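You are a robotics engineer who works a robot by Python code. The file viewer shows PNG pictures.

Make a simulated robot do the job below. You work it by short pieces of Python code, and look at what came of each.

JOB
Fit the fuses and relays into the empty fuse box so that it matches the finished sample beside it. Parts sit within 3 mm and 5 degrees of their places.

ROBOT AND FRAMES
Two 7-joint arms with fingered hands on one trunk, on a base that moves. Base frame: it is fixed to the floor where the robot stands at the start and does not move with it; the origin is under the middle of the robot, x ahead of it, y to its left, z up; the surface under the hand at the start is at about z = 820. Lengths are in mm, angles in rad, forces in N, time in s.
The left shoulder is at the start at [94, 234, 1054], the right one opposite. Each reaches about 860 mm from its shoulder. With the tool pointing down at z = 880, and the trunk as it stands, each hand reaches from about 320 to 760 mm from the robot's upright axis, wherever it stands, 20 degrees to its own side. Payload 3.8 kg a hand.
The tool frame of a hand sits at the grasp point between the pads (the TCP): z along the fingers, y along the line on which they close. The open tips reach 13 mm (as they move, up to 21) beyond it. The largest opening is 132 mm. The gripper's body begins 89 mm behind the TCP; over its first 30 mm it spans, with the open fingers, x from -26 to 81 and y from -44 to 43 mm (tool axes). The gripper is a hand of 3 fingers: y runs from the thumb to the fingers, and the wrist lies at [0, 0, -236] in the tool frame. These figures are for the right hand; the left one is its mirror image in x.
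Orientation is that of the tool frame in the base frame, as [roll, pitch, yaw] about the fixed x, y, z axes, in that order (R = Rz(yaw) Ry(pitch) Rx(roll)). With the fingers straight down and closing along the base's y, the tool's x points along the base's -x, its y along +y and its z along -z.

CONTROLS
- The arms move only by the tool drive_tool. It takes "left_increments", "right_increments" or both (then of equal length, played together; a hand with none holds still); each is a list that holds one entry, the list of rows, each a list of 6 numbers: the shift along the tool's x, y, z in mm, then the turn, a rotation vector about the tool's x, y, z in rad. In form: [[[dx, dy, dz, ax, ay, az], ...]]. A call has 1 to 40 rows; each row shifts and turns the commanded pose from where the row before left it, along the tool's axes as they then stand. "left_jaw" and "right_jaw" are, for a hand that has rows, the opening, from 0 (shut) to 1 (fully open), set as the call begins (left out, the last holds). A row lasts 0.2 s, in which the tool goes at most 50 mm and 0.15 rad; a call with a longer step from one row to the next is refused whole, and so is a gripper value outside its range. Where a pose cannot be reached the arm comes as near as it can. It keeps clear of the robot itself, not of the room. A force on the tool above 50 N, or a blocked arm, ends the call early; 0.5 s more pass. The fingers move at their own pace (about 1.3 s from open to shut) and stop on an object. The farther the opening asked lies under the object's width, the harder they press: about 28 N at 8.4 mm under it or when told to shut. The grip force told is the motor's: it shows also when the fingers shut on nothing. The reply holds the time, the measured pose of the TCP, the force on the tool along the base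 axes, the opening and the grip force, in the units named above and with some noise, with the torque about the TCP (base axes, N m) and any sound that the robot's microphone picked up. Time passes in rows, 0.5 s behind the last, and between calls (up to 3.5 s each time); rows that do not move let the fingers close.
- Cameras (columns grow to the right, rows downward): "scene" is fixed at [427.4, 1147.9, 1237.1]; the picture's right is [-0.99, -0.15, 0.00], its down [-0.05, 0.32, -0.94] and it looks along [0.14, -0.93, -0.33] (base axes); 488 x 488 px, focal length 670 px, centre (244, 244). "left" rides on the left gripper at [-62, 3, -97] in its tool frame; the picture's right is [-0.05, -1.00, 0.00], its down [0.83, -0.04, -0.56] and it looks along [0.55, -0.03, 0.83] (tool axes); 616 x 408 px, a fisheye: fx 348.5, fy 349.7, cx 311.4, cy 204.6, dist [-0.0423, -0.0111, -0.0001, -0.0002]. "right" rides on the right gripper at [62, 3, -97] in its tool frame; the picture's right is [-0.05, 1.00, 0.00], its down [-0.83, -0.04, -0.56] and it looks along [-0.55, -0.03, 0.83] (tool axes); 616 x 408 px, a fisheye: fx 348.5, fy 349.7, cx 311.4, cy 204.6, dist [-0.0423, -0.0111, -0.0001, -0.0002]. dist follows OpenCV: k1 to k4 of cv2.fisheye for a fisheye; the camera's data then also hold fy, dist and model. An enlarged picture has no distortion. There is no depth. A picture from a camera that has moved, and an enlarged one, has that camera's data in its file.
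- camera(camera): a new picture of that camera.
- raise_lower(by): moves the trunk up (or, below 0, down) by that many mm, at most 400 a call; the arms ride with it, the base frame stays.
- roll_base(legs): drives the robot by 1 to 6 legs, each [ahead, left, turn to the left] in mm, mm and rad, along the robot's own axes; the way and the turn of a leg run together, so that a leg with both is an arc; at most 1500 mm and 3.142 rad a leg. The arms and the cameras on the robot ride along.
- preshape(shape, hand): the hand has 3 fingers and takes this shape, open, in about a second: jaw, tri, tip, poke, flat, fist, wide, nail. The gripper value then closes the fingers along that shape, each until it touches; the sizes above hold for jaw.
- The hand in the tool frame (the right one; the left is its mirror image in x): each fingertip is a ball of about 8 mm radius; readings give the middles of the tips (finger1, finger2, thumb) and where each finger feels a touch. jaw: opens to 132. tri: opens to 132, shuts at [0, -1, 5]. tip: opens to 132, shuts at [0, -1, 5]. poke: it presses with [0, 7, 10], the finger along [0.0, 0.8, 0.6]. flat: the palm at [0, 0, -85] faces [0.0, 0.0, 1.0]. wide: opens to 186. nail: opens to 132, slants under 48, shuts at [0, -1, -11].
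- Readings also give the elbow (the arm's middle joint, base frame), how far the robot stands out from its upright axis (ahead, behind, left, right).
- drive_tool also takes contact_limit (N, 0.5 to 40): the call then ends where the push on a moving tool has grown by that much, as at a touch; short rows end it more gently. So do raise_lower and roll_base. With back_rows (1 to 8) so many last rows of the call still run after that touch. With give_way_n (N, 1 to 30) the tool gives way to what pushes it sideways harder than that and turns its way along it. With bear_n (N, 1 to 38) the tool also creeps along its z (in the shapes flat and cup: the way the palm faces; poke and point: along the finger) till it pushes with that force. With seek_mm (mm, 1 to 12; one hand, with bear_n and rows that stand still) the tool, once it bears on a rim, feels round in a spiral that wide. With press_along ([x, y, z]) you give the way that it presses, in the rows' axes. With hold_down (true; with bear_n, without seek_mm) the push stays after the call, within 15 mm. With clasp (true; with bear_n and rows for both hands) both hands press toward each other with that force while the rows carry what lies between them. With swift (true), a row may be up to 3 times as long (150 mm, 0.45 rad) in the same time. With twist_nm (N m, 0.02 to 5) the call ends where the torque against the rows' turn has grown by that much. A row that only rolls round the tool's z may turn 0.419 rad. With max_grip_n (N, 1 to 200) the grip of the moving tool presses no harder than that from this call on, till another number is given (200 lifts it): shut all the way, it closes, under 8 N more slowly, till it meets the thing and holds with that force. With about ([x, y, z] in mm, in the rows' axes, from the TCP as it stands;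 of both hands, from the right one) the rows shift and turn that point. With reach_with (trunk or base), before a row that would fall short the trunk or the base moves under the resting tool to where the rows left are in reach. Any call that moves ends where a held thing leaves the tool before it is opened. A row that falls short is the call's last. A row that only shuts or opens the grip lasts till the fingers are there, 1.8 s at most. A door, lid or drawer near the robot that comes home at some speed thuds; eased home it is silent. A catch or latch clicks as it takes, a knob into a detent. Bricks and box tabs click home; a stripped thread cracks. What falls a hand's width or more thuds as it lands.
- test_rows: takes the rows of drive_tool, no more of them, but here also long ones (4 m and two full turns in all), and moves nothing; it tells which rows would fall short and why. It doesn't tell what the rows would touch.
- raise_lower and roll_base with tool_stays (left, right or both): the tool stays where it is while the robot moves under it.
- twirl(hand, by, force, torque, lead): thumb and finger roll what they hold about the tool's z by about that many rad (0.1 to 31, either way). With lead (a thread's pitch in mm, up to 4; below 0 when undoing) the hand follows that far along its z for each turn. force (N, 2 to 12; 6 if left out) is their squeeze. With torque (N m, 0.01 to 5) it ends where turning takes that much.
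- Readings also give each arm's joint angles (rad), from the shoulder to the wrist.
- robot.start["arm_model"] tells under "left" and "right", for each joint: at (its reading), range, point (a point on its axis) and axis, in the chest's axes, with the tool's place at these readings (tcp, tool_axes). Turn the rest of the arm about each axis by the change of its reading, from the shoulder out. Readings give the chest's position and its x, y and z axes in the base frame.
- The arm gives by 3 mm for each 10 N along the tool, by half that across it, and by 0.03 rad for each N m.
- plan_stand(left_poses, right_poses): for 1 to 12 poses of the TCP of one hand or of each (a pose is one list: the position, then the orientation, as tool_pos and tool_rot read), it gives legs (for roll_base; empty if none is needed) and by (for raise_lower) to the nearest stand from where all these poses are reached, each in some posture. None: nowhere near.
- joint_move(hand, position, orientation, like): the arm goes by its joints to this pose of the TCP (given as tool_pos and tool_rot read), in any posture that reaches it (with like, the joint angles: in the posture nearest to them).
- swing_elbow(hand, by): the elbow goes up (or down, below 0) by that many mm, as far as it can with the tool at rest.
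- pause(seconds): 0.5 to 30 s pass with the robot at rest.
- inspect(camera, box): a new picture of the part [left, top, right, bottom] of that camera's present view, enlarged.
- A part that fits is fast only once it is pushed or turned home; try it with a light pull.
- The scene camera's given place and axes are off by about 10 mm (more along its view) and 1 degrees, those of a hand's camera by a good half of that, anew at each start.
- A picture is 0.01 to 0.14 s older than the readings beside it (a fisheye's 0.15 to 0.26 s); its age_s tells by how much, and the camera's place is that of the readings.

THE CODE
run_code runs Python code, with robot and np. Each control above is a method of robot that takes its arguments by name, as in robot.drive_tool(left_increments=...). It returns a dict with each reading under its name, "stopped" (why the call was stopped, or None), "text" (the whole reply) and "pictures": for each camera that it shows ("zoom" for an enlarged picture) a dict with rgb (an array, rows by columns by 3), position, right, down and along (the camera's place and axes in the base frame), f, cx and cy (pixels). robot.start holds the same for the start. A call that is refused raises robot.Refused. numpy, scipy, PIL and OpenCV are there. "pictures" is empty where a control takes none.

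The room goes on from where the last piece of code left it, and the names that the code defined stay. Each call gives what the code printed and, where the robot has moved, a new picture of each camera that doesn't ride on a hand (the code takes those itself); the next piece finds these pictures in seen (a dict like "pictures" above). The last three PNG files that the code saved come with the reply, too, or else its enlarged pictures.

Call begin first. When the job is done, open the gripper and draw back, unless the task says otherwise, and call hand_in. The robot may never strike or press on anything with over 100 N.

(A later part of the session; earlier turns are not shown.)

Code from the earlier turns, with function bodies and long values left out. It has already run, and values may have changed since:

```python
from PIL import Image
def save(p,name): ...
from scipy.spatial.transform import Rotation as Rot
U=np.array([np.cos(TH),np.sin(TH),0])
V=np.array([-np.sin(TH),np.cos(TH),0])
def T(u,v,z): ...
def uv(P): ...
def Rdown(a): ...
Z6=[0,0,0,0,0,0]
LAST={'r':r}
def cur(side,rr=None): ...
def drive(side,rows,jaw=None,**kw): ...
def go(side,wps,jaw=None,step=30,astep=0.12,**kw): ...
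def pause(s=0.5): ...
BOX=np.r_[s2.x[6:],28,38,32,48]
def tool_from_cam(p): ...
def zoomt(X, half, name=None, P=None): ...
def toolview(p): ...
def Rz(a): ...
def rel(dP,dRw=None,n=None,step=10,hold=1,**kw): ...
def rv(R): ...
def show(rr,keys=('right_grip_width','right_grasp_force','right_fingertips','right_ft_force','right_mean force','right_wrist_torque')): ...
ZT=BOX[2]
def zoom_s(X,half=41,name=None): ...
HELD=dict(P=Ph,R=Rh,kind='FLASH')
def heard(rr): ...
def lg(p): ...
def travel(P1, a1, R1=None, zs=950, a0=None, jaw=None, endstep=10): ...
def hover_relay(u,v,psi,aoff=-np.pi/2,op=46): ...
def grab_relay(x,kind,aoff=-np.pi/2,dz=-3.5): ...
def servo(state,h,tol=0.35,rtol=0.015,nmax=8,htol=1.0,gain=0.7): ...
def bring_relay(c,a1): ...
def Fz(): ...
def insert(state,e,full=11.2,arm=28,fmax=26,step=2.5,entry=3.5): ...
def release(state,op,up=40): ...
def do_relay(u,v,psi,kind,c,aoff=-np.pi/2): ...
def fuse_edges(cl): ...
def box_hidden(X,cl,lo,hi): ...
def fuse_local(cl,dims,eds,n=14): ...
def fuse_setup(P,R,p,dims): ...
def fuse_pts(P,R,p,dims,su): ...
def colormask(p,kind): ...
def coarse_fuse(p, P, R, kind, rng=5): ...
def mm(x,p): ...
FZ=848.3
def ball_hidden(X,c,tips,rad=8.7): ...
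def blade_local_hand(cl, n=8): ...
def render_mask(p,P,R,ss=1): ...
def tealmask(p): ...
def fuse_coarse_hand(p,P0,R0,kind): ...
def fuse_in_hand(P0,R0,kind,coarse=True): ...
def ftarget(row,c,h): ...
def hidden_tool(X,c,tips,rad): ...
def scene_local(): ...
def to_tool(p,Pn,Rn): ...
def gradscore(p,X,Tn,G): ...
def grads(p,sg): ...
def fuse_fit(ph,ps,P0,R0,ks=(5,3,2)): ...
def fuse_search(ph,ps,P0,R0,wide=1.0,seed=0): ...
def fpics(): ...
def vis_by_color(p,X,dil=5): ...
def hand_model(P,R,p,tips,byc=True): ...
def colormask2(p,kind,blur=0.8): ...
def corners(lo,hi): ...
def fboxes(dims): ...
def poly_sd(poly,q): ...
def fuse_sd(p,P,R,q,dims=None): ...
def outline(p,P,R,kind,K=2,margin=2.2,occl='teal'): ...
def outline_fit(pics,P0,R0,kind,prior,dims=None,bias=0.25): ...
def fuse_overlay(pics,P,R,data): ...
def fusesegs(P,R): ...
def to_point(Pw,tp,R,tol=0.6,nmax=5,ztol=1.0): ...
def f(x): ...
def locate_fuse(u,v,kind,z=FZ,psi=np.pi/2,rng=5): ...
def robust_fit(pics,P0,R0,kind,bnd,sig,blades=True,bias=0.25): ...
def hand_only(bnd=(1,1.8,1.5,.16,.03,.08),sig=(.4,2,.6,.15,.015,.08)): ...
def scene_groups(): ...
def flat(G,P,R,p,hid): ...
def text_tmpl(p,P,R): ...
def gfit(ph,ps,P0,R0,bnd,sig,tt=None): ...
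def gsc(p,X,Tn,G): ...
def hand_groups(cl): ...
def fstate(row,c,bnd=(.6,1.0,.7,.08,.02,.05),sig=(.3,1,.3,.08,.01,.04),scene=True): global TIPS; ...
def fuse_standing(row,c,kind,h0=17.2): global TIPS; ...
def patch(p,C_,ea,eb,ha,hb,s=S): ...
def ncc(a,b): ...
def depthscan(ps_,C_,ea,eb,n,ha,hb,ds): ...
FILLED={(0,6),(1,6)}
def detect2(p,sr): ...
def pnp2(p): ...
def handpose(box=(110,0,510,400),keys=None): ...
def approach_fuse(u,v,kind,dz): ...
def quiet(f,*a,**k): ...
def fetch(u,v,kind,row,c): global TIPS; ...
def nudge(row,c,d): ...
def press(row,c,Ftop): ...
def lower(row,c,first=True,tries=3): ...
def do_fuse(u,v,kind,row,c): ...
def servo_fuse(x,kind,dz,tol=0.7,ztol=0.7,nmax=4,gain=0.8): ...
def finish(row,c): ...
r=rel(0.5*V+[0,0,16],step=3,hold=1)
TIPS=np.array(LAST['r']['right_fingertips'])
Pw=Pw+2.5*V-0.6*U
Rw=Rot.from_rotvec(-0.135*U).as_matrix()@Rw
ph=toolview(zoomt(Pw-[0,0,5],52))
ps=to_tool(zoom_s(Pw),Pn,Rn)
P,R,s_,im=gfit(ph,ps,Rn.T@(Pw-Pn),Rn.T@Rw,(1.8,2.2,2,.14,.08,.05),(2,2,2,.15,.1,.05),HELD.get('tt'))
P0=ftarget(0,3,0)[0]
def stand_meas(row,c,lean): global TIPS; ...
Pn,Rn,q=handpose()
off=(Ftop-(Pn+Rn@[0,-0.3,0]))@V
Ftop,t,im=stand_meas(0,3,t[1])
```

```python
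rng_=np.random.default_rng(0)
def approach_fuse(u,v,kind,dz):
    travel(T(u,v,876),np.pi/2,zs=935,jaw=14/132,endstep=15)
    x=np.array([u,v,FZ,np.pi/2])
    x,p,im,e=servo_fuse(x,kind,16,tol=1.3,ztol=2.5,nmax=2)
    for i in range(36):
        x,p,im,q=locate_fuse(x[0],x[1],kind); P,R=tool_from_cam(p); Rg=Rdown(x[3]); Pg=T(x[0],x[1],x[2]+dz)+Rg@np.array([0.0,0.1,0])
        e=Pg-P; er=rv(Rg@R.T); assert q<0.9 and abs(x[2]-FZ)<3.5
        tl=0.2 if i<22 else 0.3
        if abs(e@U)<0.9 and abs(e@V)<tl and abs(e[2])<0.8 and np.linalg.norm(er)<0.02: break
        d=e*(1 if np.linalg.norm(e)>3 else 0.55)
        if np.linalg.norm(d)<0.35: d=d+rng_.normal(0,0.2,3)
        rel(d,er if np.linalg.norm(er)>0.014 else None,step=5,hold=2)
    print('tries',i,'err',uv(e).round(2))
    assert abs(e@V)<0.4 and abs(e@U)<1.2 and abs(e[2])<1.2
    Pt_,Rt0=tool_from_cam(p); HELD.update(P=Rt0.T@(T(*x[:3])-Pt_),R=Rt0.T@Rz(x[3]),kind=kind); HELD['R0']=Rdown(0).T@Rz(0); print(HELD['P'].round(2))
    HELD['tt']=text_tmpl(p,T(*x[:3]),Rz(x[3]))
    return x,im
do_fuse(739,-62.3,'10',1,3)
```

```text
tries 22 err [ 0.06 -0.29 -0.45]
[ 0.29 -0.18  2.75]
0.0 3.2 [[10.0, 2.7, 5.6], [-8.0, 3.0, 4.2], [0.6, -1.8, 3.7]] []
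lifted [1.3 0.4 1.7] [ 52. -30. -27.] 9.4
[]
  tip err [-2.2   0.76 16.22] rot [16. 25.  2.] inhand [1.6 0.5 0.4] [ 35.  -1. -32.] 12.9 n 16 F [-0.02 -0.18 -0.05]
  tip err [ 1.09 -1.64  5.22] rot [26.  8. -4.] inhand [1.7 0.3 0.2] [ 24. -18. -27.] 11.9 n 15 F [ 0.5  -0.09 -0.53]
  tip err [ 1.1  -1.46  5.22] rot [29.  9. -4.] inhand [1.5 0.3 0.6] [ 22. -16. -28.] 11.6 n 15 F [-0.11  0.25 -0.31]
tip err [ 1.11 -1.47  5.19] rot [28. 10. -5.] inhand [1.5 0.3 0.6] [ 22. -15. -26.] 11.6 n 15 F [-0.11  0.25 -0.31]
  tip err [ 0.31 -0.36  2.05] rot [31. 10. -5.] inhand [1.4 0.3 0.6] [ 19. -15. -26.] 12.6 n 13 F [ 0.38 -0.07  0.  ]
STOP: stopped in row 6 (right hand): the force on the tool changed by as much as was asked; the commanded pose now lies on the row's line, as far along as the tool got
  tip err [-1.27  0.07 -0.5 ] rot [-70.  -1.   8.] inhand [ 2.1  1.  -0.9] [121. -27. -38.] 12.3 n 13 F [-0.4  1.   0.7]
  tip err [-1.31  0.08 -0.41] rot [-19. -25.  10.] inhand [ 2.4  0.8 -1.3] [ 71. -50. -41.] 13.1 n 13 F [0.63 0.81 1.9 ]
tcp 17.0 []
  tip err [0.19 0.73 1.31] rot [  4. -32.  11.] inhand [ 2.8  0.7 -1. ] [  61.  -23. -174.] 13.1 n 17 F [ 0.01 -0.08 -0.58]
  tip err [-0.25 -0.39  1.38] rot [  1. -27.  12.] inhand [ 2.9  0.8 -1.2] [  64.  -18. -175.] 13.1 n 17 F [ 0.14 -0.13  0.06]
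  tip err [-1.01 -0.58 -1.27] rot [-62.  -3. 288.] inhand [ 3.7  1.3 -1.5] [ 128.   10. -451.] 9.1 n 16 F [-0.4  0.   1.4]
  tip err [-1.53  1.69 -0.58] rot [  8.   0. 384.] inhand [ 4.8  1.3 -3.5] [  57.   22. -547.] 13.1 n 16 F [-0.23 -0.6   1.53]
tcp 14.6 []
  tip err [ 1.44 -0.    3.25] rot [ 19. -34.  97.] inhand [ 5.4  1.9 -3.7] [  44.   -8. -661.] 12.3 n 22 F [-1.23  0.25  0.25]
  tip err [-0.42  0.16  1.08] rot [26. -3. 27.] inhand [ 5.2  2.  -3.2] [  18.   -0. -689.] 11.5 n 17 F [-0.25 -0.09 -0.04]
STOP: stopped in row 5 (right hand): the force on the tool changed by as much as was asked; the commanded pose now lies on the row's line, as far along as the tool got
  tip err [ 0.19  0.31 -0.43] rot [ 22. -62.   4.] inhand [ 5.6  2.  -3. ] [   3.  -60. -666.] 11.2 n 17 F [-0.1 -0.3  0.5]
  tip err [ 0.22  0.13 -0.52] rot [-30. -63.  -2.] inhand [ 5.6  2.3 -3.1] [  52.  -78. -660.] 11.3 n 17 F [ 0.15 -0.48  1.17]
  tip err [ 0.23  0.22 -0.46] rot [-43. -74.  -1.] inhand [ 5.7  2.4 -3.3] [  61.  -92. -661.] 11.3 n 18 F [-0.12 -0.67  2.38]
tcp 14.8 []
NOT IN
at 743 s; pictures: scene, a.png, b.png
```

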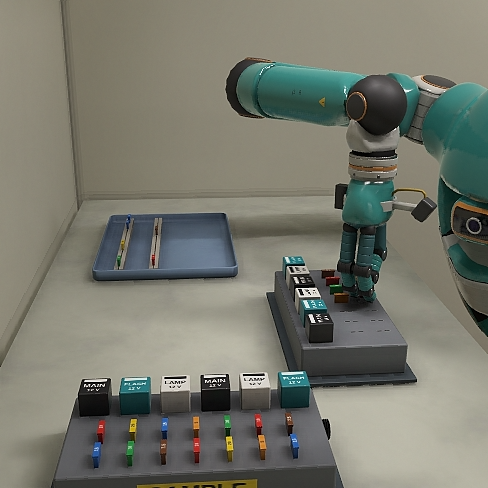

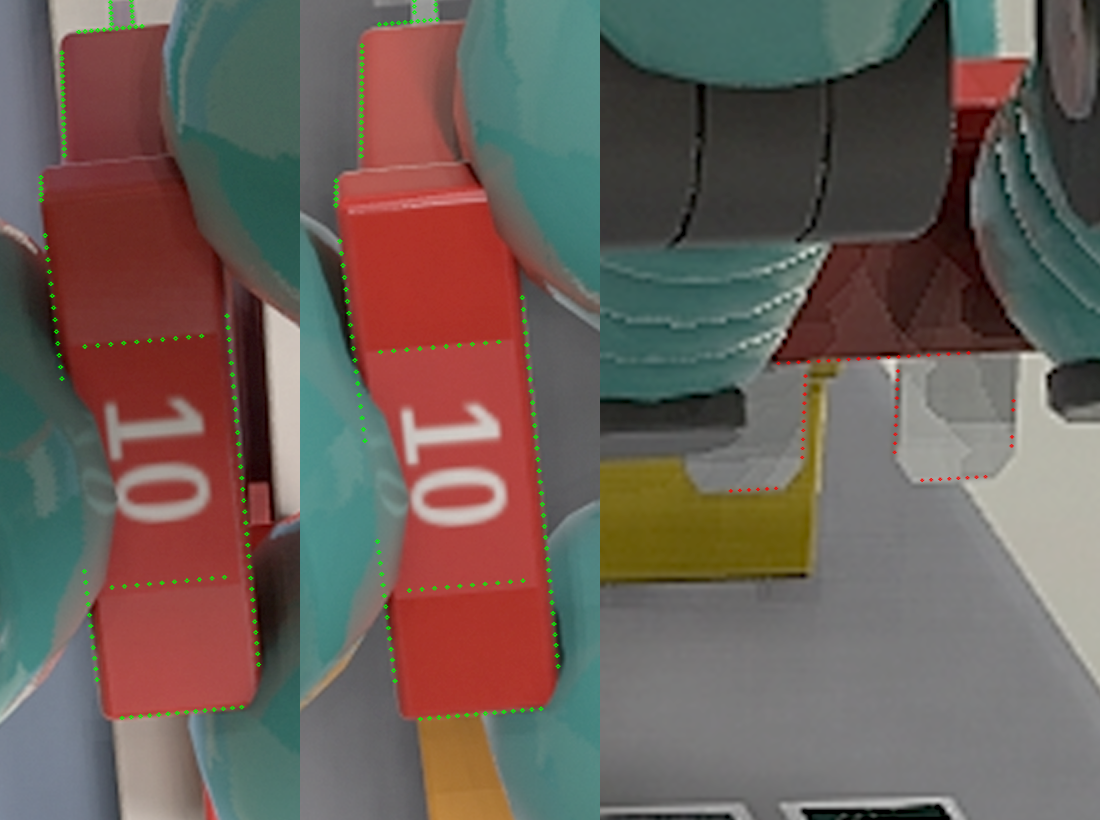

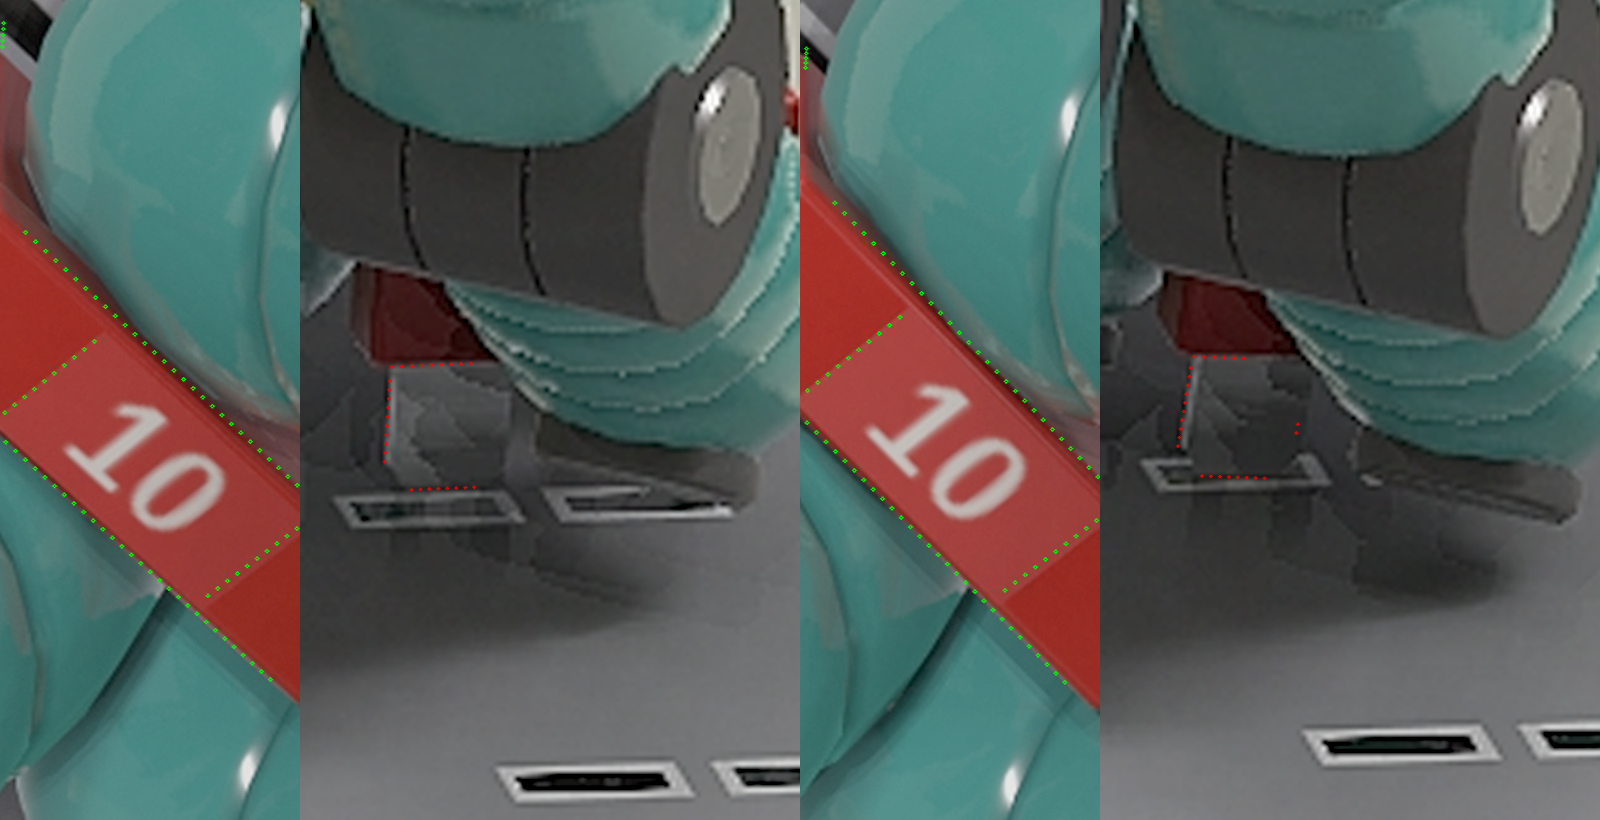

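```python
st2=lambda:fstate(1,3,(1,1.0,2,.14,.06,.07),(.5,1,1,.1,.03,.05))
show(LAST['r']); e,er,tip,Pn=st2()
dr=-er*np.array([1,1,0]); piv=tip-4.6*U
r=rel(-np.cross(dr,piv-Pn)-0.2*V,dr,step=0.5,hold=2); show(r)
e,er,tip,Pn=st2(); print(Pn[2]-ZT); Image.fromarray(HELD['im']).save('a.png'); save(HELD['q'],'b.png'); zoomt(tip,70,'c.png');
```

```text
{'grip_width': 0.0, 'grasp_force': 4.6, 'fingertips': [[11.6, 7.6, 4.7], [-12.0, 4.0, 3.7], [1.4, -5.9, 3.6]], 'ft_force': [-0.3, -1.1, 2.1], 'mean force': [-0.12, -0.67, 2.38], 'wrist_torque': [0.0, -0.03, 0.03]} ['right_touch: [[8.0, 2.6, 4.2], -, [2.0, 0.2, 4.9]]']
  tip err [ 0.24  0.18 -0.33] rot [-48. -79.  -5.] inhand [ 5.8  2.4 -3.4] [  64.  -99. -657.] 11.0 n 18 F [-0.12 -0.67  2.38]
{'grip_width': 0.0, 'grasp_force': 4.7, 'fingertips': [[11.6, 7.6, 4.7], [-12.2, 3.7, 2.6], [1.4, -5.9, 3.6]], 'ft_force': [-2.6, 0.5, 3.4], 'mean force': [-3.74, -0.08, 4.03], 'wrist_torque': [0.01, -0.04, 0.01]} ['right_touch: [[8.1, 1.5, 3.5], [-13.2, 9.6, 3.1], [-0.2, -1.4, 3.6]]']
  tip err [ 0.17  0.19 -0.52] rot [ 61. -62.   3.] inhand [ 5.9  1.8 -3.1] [ -15. -140. -667.] 11.5 n 13 F [-3.74 -0.08  4.03]
14.389826574040626
at 744 s; pictures: scene, a.png, b.png, c.png
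```

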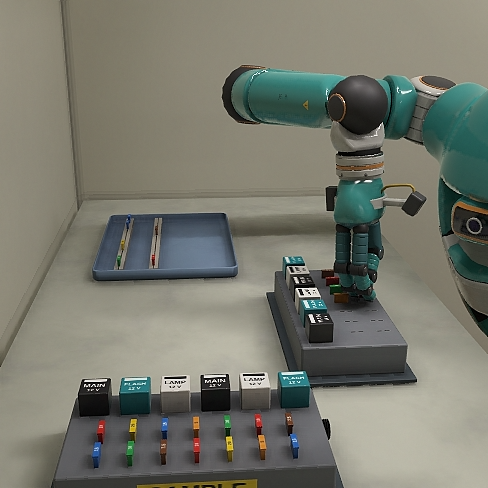

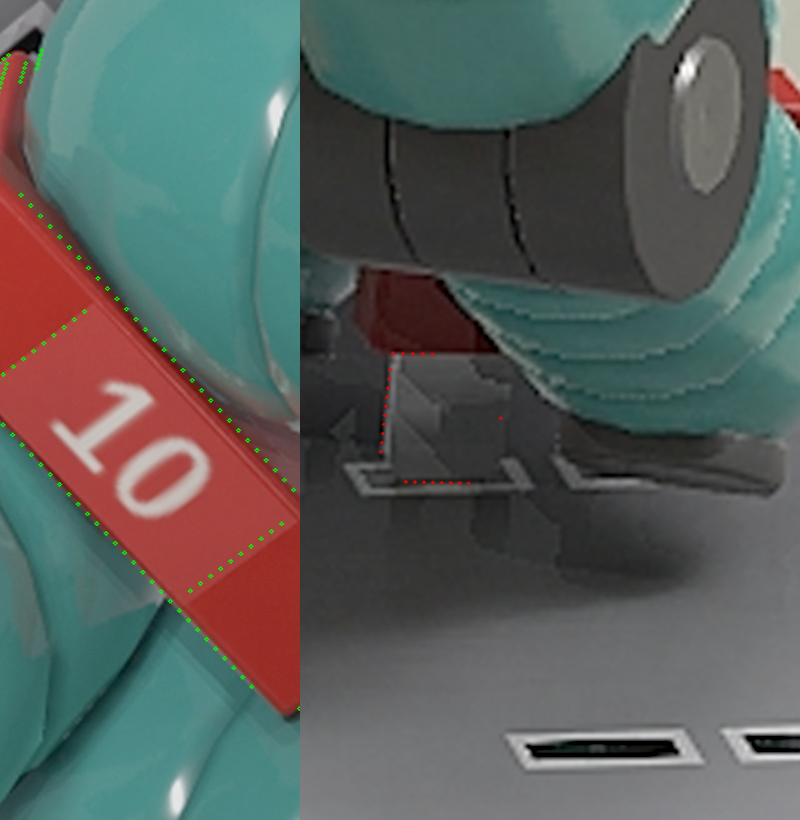

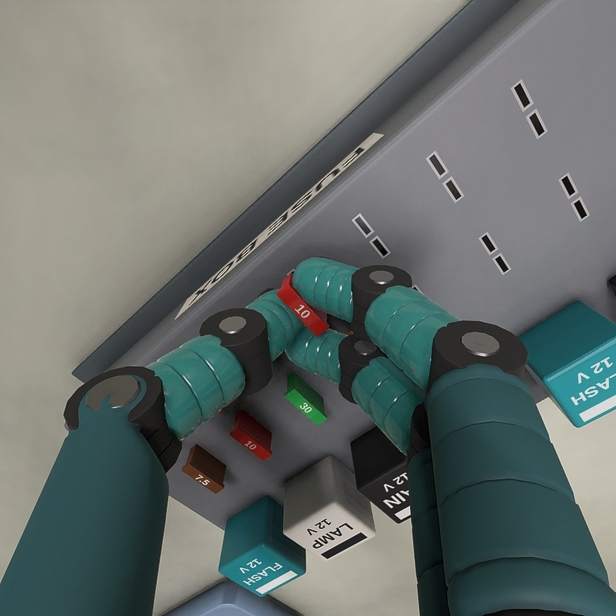

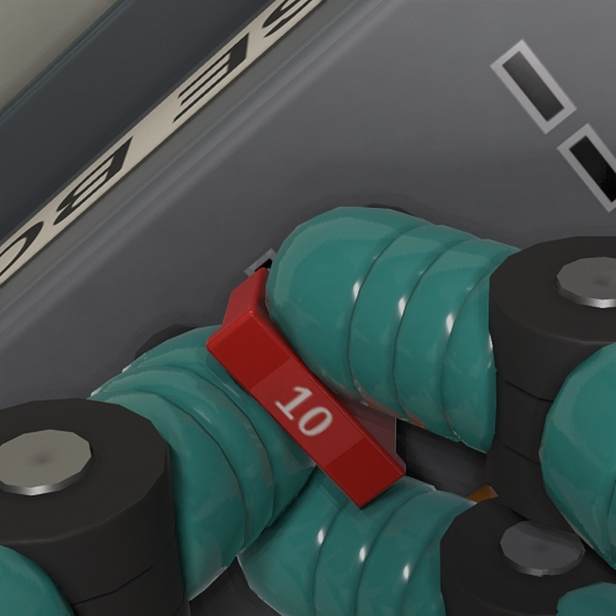

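```python
r=rel(-1.0*U*0+[0,0,5]+np.cross(dr,piv-Pn),-dr,step=1.5,hold=1); show(r)
r=rel([0,0,12],step=4,hold=1); show(r); print(heard(r))
st2=lambda:fstate(1,1,(1,1.2,1.5,.14,.1,.07),(.5,1,1,.1,.06,.05))
e,er,tip,Pn=st2(); Image.fromarray(HELD['im']).save('a.png')
dr=-er; r=rel(-(e-[0,0,10])-np.cross(dr,tip-Pn),dr,step=10,hold=2)
e,er,tip,Pn=st2(); Image.fromarray(HELD['im']).save('b.png'); save(HELD['q'],'c.png')
```

```text
{'grip_width': 0.0, 'grasp_force': 4.6, 'fingertips': [[11.6, 7.6, 4.7], [-12.4, 4.3, 5.1], [1.4, -5.9, 3.6]], 'ft_force': [-1.2, -0.9, -0.2], 'mean force': None, 'wrist_torque': [-0.04, -0.02, 0.0]} ['right_touch: [[8.3, 2.4, 3.3], -, [2.2, 0.5, 4.4]]']
{'grip_width': 0.0, 'grasp_force': 4.9, 'fingertips': [[11.6, 7.6, 4.7], [-12.4, 4.3, 5.1], [1.4, -5.9, 3.6]], 'ft_force': [-0.2, 0.7, 0.0], 'mean force': None, 'wrist_torque': [0.02, 0.0, -0.01]} ['right_touch: [[7.7, 4.0, 4.1], -, [1.6, -0.5, 4.0]]']
[]
  tip err [  0.93 -55.44  12.98] rot [ -6. -70.  53.] inhand [ 6.2  2.3 -3.7] [  29.  -85. -712.] 10.7 n 18 F [-0.2  0.7  0. ]
  tip err [ 0.06  0.64 12.17] rot [ 8. 13.  0.] inhand [ 5.9  2.5 -3.3] [  24.  -63. -713.] 9.9 n 12 F [-0.25  0.13  0.38]
at 748 s; pictures: scene, a.png, b.png, c.png
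```

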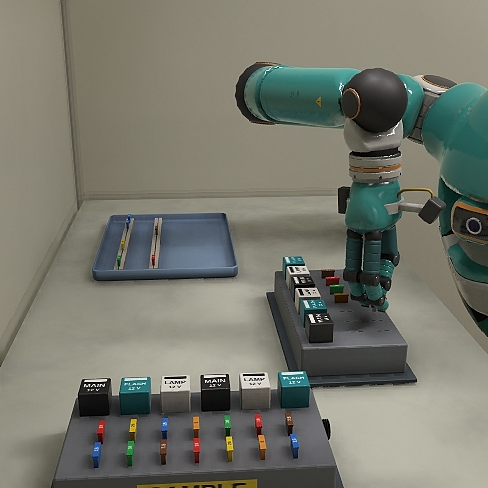

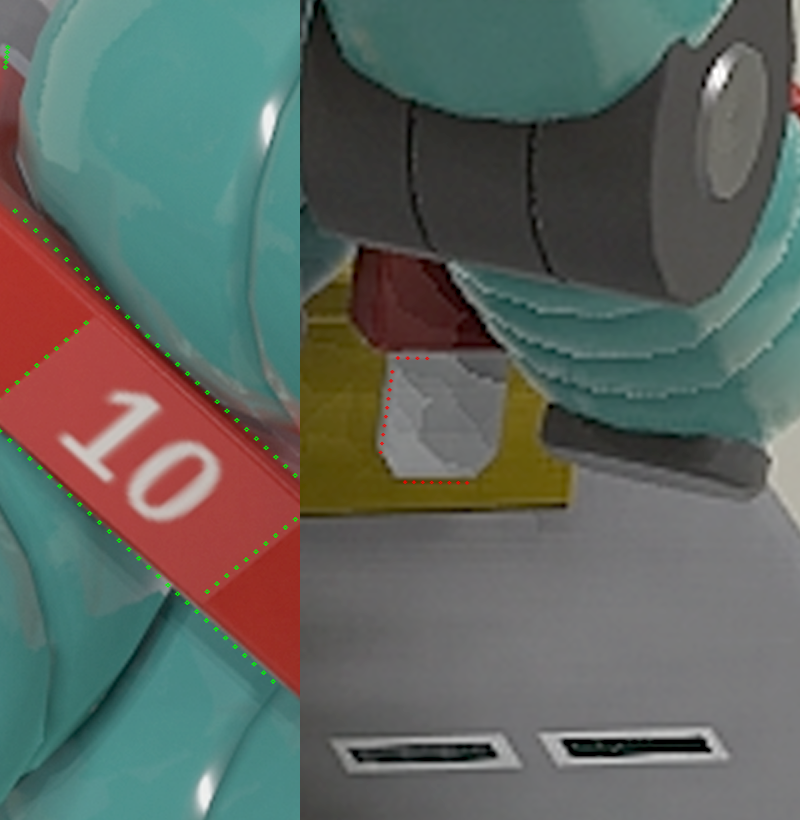

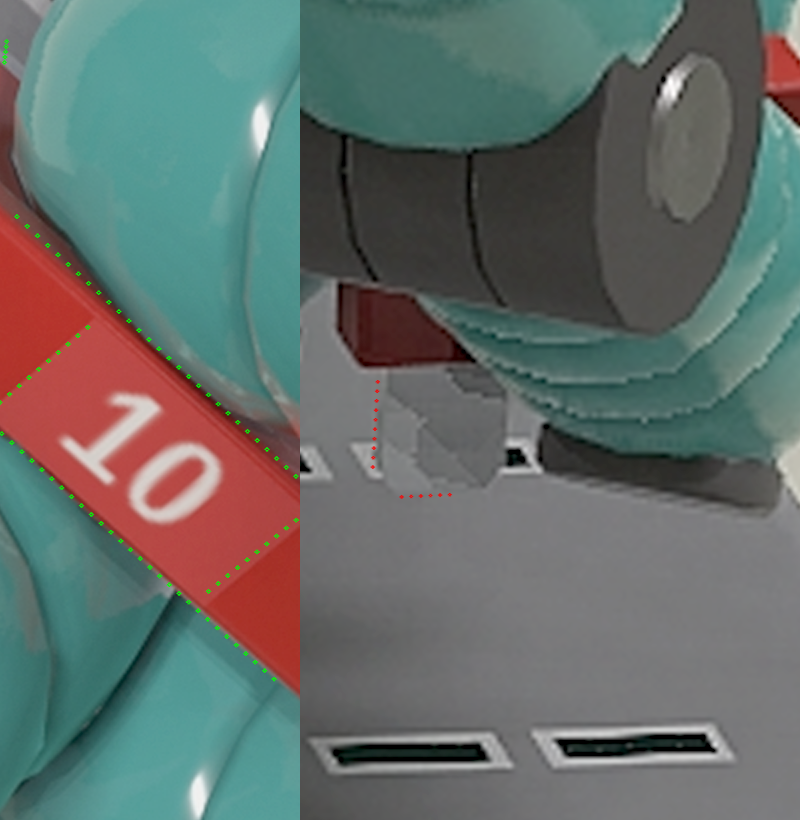

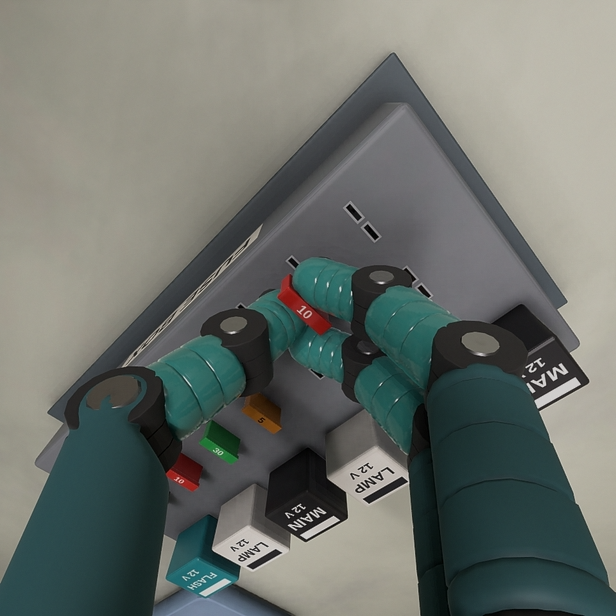

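```python
st_=lambda:fstate(1,1,(.9,1.0,.9,.1,.06,.06),(.5,1,.5,.1,.03,.05))
servo(st_,5,tol=1.0,nmax=3,rtol=0.04,htol=1.5); ims=[HELD['im']]
ok,e=servo(st_,1.6,tol=0.45,nmax=10,rtol=0.04,htol=0.9); ims.append(HELD['im']); Image.fromarray(np.hstack(ims)).save('a.png')
r=rel(-e*[0.4,0.4,0]+[0,0,-(e[2]+2.2)],step=0.8,hold=0,contact_limit=2.0); show(r)
e,er,tip,Pn=st2(); print(Pn[2]-ZT); Image.fromarray(HELD['im']).save('b.png')
```

```text
tip err [ 0.05  0.58 12.13] rot [ 5. 15. -2.] inhand [ 5.8  2.5 -3.3] [  27.  -63. -711.] 9.9 n 12 F [-0.25  0.13  0.38]
  tip err [ 0.42 -0.25  4.53] rot [13. 12. 10.] inhand [ 5.6  2.5 -3. ] [  22.  -64. -727.] 10.9 n 12 F [-0.14  0.11 -0.33]
  tip err [ 0.44 -0.29  4.5 ] rot [11. 12. 11.] inhand [ 5.6  2.5 -3. ] [  24.  -65. -728.] 11.0 n 12 F [-0.14  0.11 -0.33]
  tip err [-0.48  0.24  1.22] rot [12. 11.  8.] inhand [ 5.6  2.5 -3. ] [  22.  -64. -725.] 11.1 n 11 F [-0.18  0.21 -0.01]
  tip err [-0.13  0.21  1.8 ] rot [5. 7. 7.] inhand [ 5.8  2.5 -3.3] [  28.  -71. -724.] 10.5 n 11 F [-0.25 -0.09 -0.08]
STOP: stopped in row 5 (right hand): the force on the tool changed by as much as was asked; the commanded pose now lies on the row's line, as far along as the tool got
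{'grip_width': 0.0, 'grasp_force': 5.4, 'fingertips': [[11.6, 7.6, 4.7], [-12.4, 4.3, 5.1], [0.6, -4.7, 4.1]], 'ft_force': [-0.7, 0.1, 0.8], 'mean force': None, 'wrist_torque': [0.02, 0.01, 0.01]} ['right_touch: [[7.6, 2.8, 5.2], -, [1.0, 0.5, 3.0]]']
  tip err [ 0.87  0.26 -0.38] rot [113. -34.   2.] inhand [ 5.7  1.8 -3.7] [ -91.  -74. -724.] 10.8 n 11 F [-0.7  0.1  0.8]
14.108088149407536
at 752 s; pictures: scene, a.png, b.png
```

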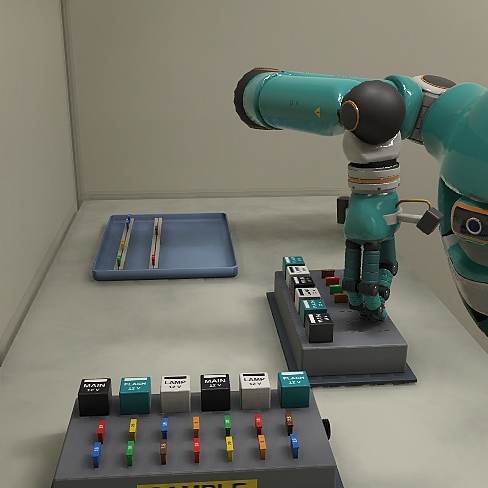

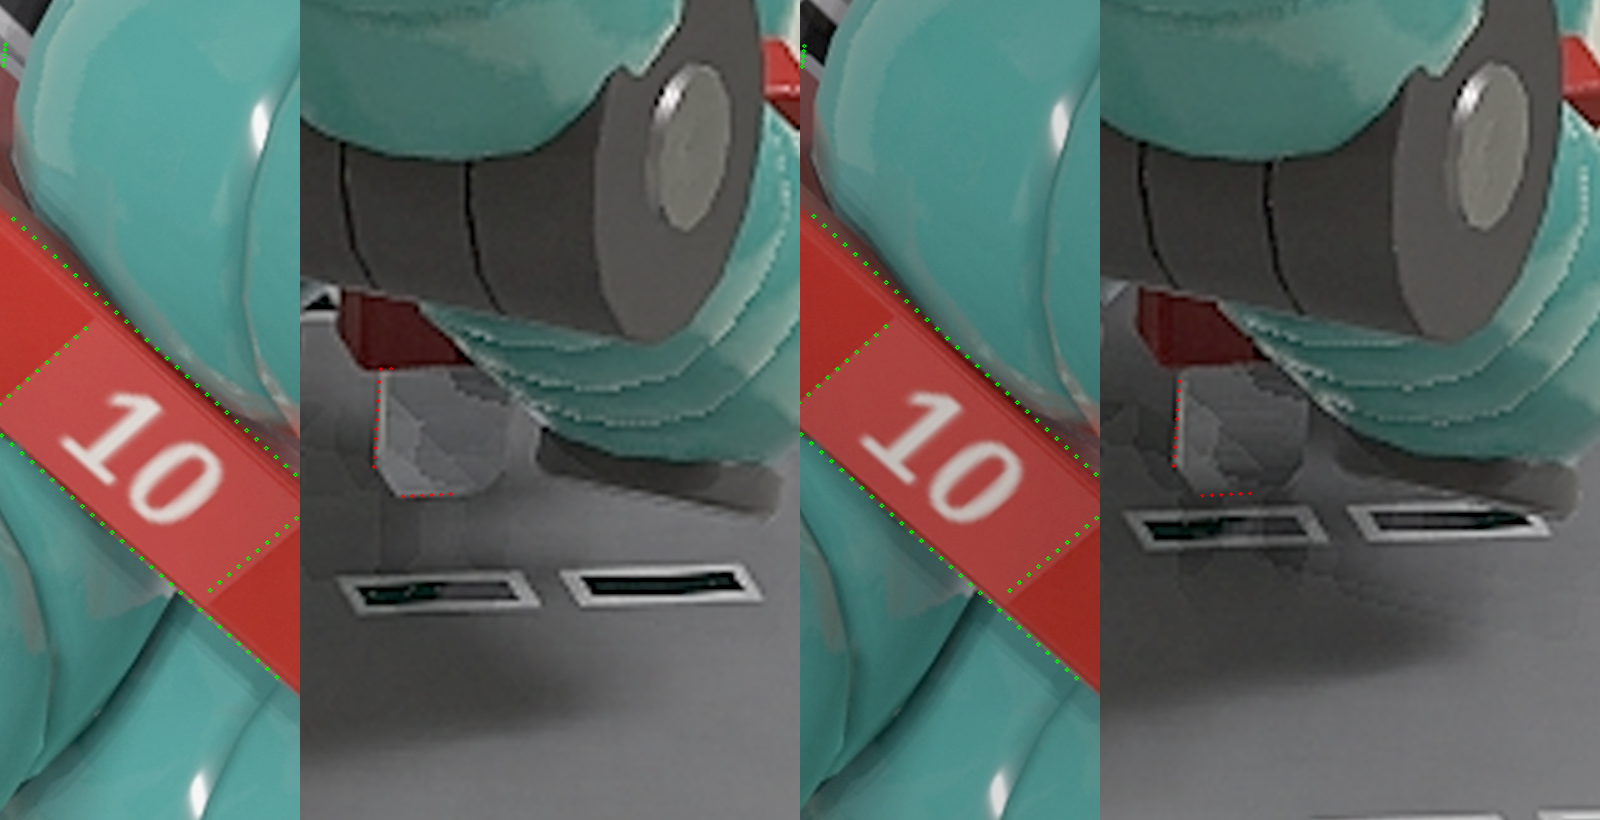

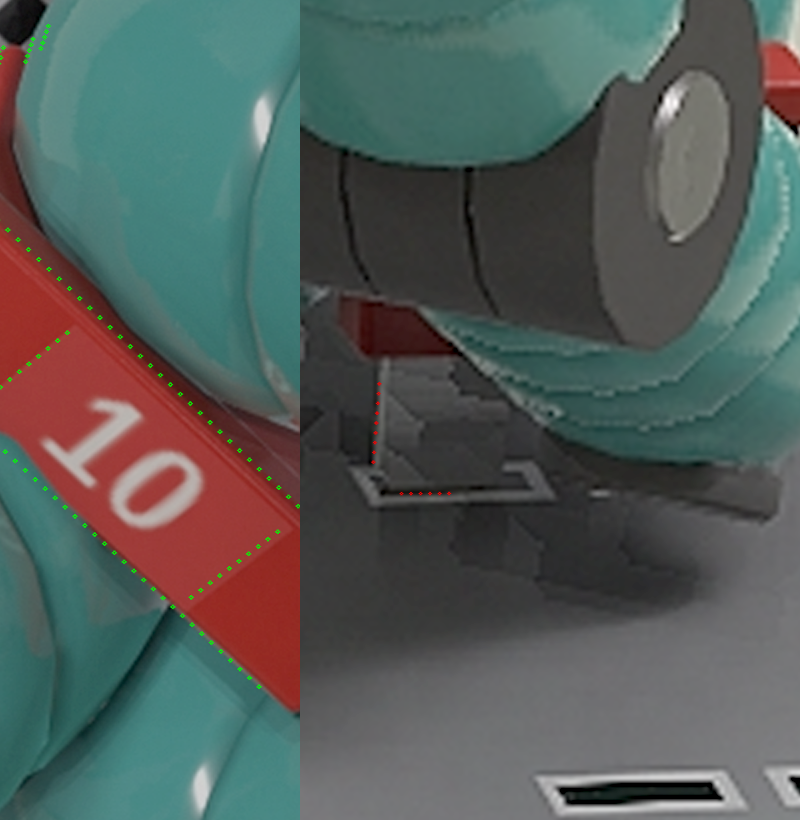

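```python
for i in range(5):
    lean=np.cross(er,[0,0,11.]); lean[2]=0
    d=-0.8*lean-0.6*(e@U)*U+[0,0,-0.6 if Fz()[2]<2.0 else 0]
    r=rel(d,step=0.6,hold=2); e,er,tip,Pn=st2(); print(round(Pn[2]-ZT,2),r.get('right_touch'))
    if abs(er@U)<0.04 and abs(e@U)<0.7 and Fz()[2]>1.5: break
Image.fromarray(HELD['im']).save('b.png'); zoom_s(tip,41,'a.png'); zoomt(tip,60,'c.png');
```

```text
tip err [ 0.93  0.45 -0.4 ] rot [-12. -66.   3.] inhand [ 6.3  2.2 -3.6] [  18. -148. -721.] 10.8 n 11 F [0.69 0.12 0.43]
14.22 [[8.0, 2.6, 4.2], None, [2.4, -0.3, 4.0]]
  tip err [ 0.88  0.45 -0.35] rot [-15. -61.   4.] inhand [ 6.3  2.4 -3.9] [  23. -144. -721.] 10.9 n 11 F [-0.02  0.22  1.73]
13.96 [[8.4, 4.0, 4.0], None, [2.7, -0.3, 4.4]]
  tip err [ 0.91  0.08 -0.33] rot [-30. -11.  -6.] inhand [ 6.3  2.5 -4.2] [  55. -101. -710.] 10.4 n 11 F [-0.26 -0.09  2.63]
13.67 [[7.7, 3.1, 3.3], None, [1.3, -0.2, 3.6]]
  tip err [ 0.88  0.26 -0.45] rot [-18. -52.  -4.] inhand [ 6.4  2.5 -4.4] [  29. -136. -714.] 10.7 n 11 F [0.23 0.44 1.99]
13.32 [[8.1, 3.2, 3.4], None, [0.8, 0.1, 4.8]]
  tip err [ 0.86  0.11 -0.57] rot [-25. -64.  -6.] inhand [ 6.5  2.6 -4.6] [  31. -150. -712.] 10.8 n 11 F [ 0.01 -0.35  4.74]
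13.04 [[7.6, 2.7, 4.5], None, [-1.0, -1.8, 6.4]]
at 756 s; pictures: scene, b.png, a.png, c.png
```

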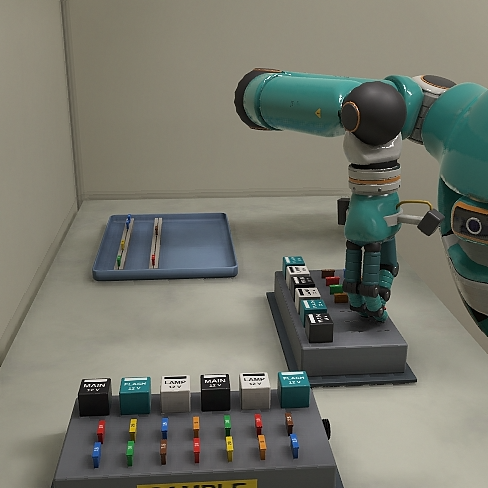

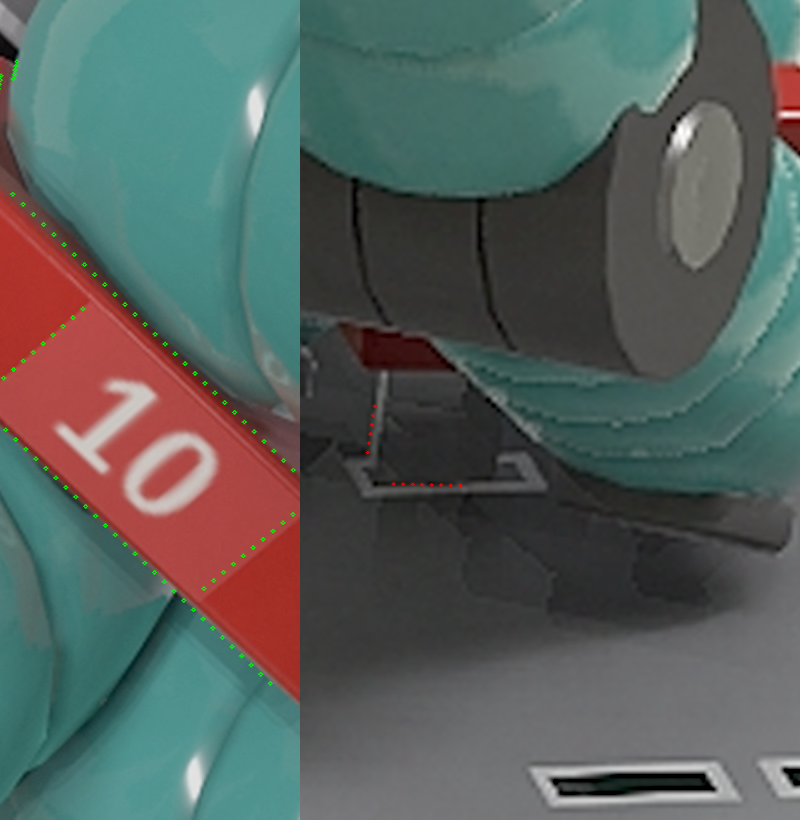

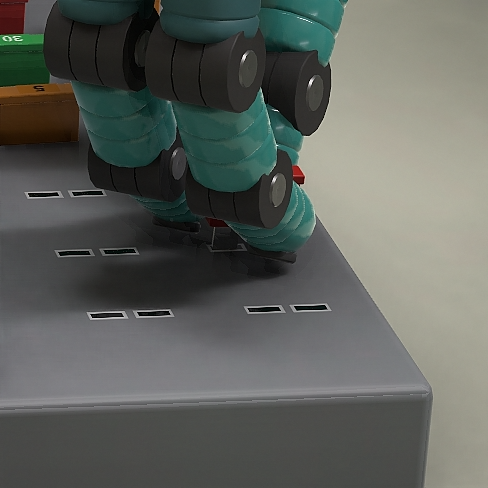

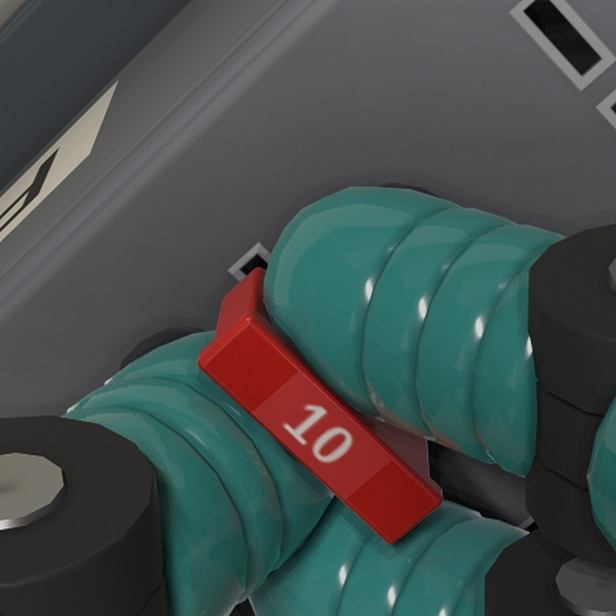

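```python
r=drive('right',[Z6]*2,jaw=16/132); show(r); print(heard(r))
r=rel([0,0,10],step=2.5,hold=2)
Ftop,t,im=stand_meas(1,1,0.3); Image.fromarray(im).save('a.png'); zoomt(Ftop,60,'b.png');
```

```text
{'grip_width': 17.7, 'grasp_force': 0.1, 'fingertips': [[11.6, 15.8, 4.9], [-10.9, 15.6, 4.6], [0.2, -16.5, 4.2]], 'ft_force': [-0.2, -0.4, 1.9], 'mean force': [0.02, -0.17, 1.26], 'wrist_torque': [0.0, -0.03, 0.0]} ['right_touch: [-, [-15.9, 15.0, 13.9], -]']
[]
top [-0.38  1.25 18.35] [-26. -52.  -0.] 10.9 tcp [ 2.3 -5.5 22.2] None
at 760 s; pictures: scene, a.png, b.png
```

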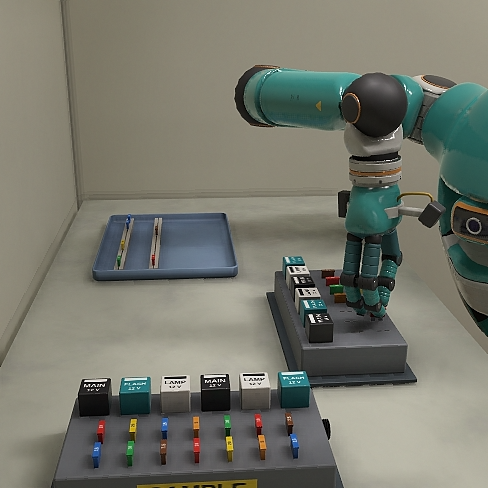

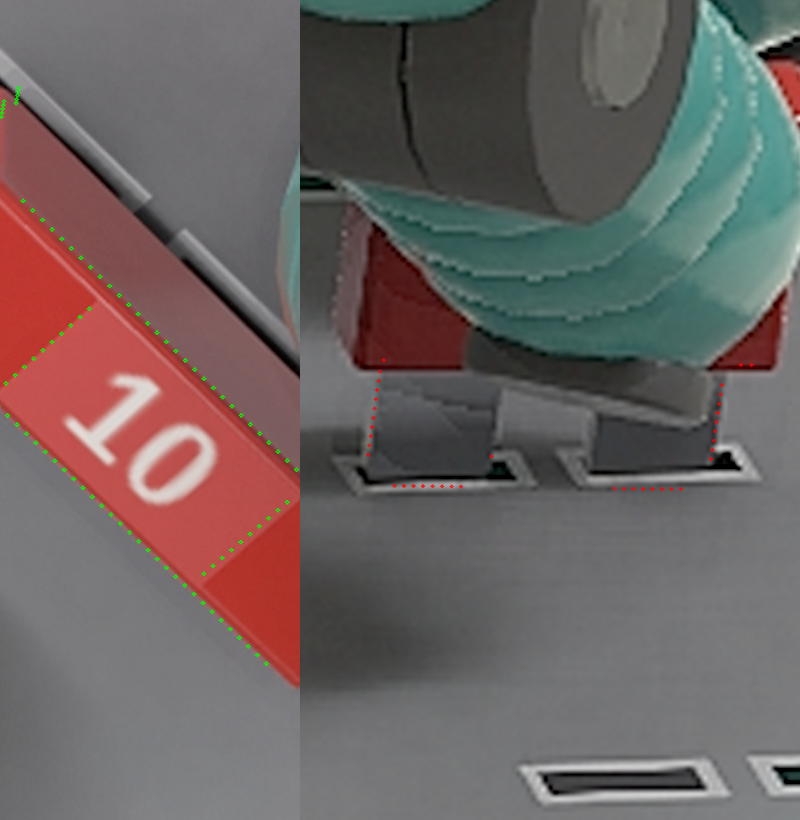

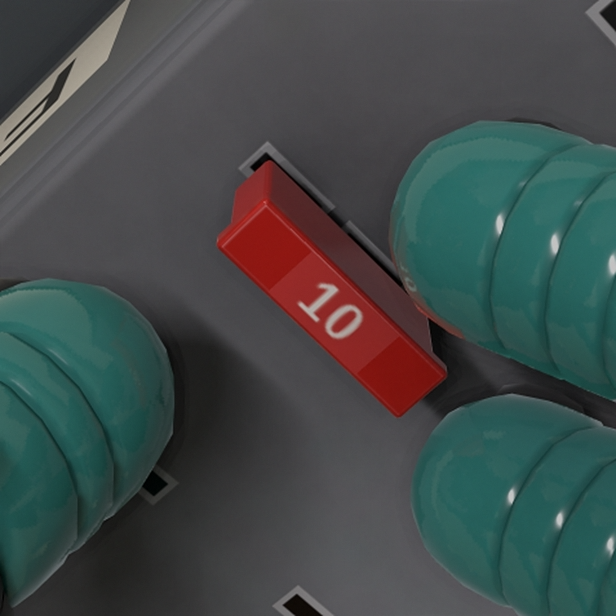

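```python
TT10=HELD['tt'].copy()
r=rel([0,0,25],step=5,hold=1)
x,im0=quiet(approach_fuse,795,-215,'15',2.3)
def inhand_only(bnd=(1.5,1.6,2.5,.12,.03,.12)):
    global TIPS
    TIPS=np.array(LAST['r']['right_fingertips']); ph=toolview(zoomt(cur('right')[0]+[0,0,-6],52))
    P,R,s_,im1=gfit(ph,None,HELD['P'],HELD['R'],bnd,(.6,2,1.5,.1,.02,.1),HELD['tt']); HELD.update(P=P,R=R)
    rr=LAST['r']; print('  ',P.round(1),(rv(R@HELD['R0'].T)*1000).round(0),round(s_,1),'w',rr['right_grip_width'],'f',rr['right_grasp_force'],rr['right_fingertips'],rr.get('right_touch')); return im1
ims=[inhand_only()]
for op in (2.0,):
    r=drive('right',[Z6]*8,jaw=op/132,max_grip_n=7); ims.append(inhand_only())
    r=pause(2); ims.append(inhand_only())
Image.fromarray(np.hstack(ims)).save('a.png')
```

```text
tries 3 err [-0.25  0.06  0.48]
[-0.05  0.15  1.82]
   [0.2 0.2 1.4] [-1. 10. -8.] 10.8 w 13.2 f 0.1 [[11.6, 14.3, 4.7], [-11.8, 15.4, 4.8], [0.3, -15.9, 3.6]] None
   [ 0.7  0.3 -0.4] [ 91.   4. -41.] 8.8 w 0.0 f 7.3 [[11.8, 8.0, 5.4], [-11.9, 8.1, 4.5], [-0.5, -9.3, 4.8]] [[8.6, 3.5, 6.3], [-9.4, 2.7, 3.3], [0.2, -1.8, 3.2]]
   [ 0.7  0.3 -0.5] [ 91.  -1. -43.] 9.0 w 0.0 f 7.3 [[11.8, 8.0, 5.4], [-11.9, 8.1, 4.5], [-0.5, -9.3, 4.8]] [[9.4, 3.4, 5.7], [-8.6, 3.0, 3.2], [-0.1, -1.5, 2.9]]
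at 775 s; pictures: scene, a.png
```

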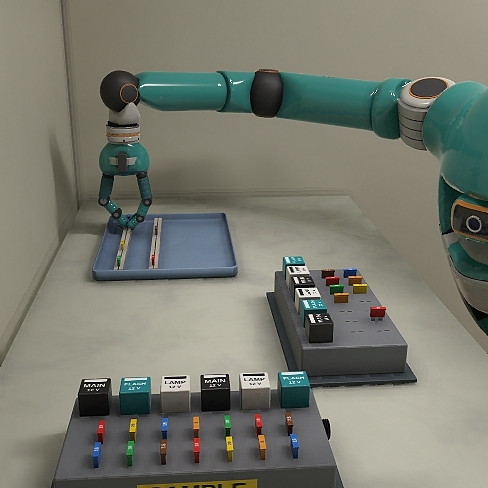

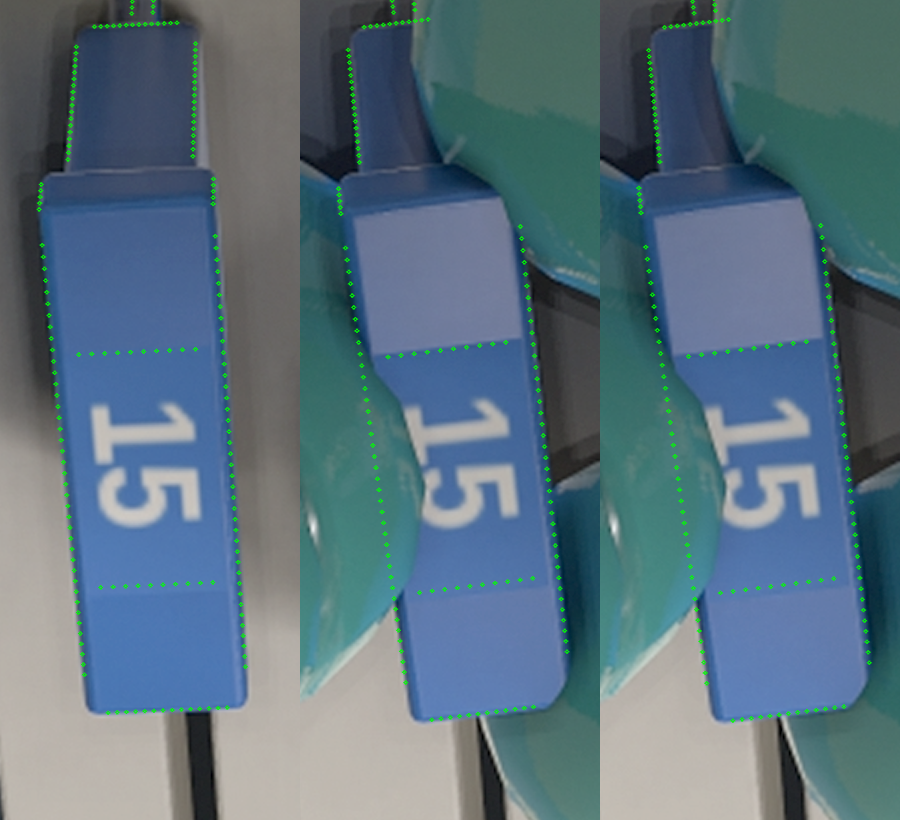

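```python
r=drive('right',[Z6]*3,jaw=14/132); r=rel([0,0,20],step=5,hold=1)
xx,p,im,q=locate_fuse(x[0],x[1],'15'); print(xx.round(2),q)
HELD.update(tt=TT10,kind='10')
travel(ftarget(1,1,38)[0],0,zs=935); 
quiet(to_point,ftarget(1,1,33)[0]+1.0*V,np.zeros(3),Rdown(0),tol=0.8,nmax=4,ztol=1.5)
Ftop,t,im=stand_meas(1,1,1.0); Image.fromarray(im).save('a.png')
```

```text
[ 795.5  -214.43  850.46    1.6 ] 0.309996044387169
aim err [ 0.33  1.02 -3.96] [ 0.002  0.    -0.006] 18
  aim err [0.15 0.1  0.19] [ 0.003  0.    -0.005] 17
top [-0.26  1.14 18.02] [-58. -38.   2.] 14.6 tcp [-0.2  0.9 32.8] None
at 784 s; pictures: scene, a.png
```

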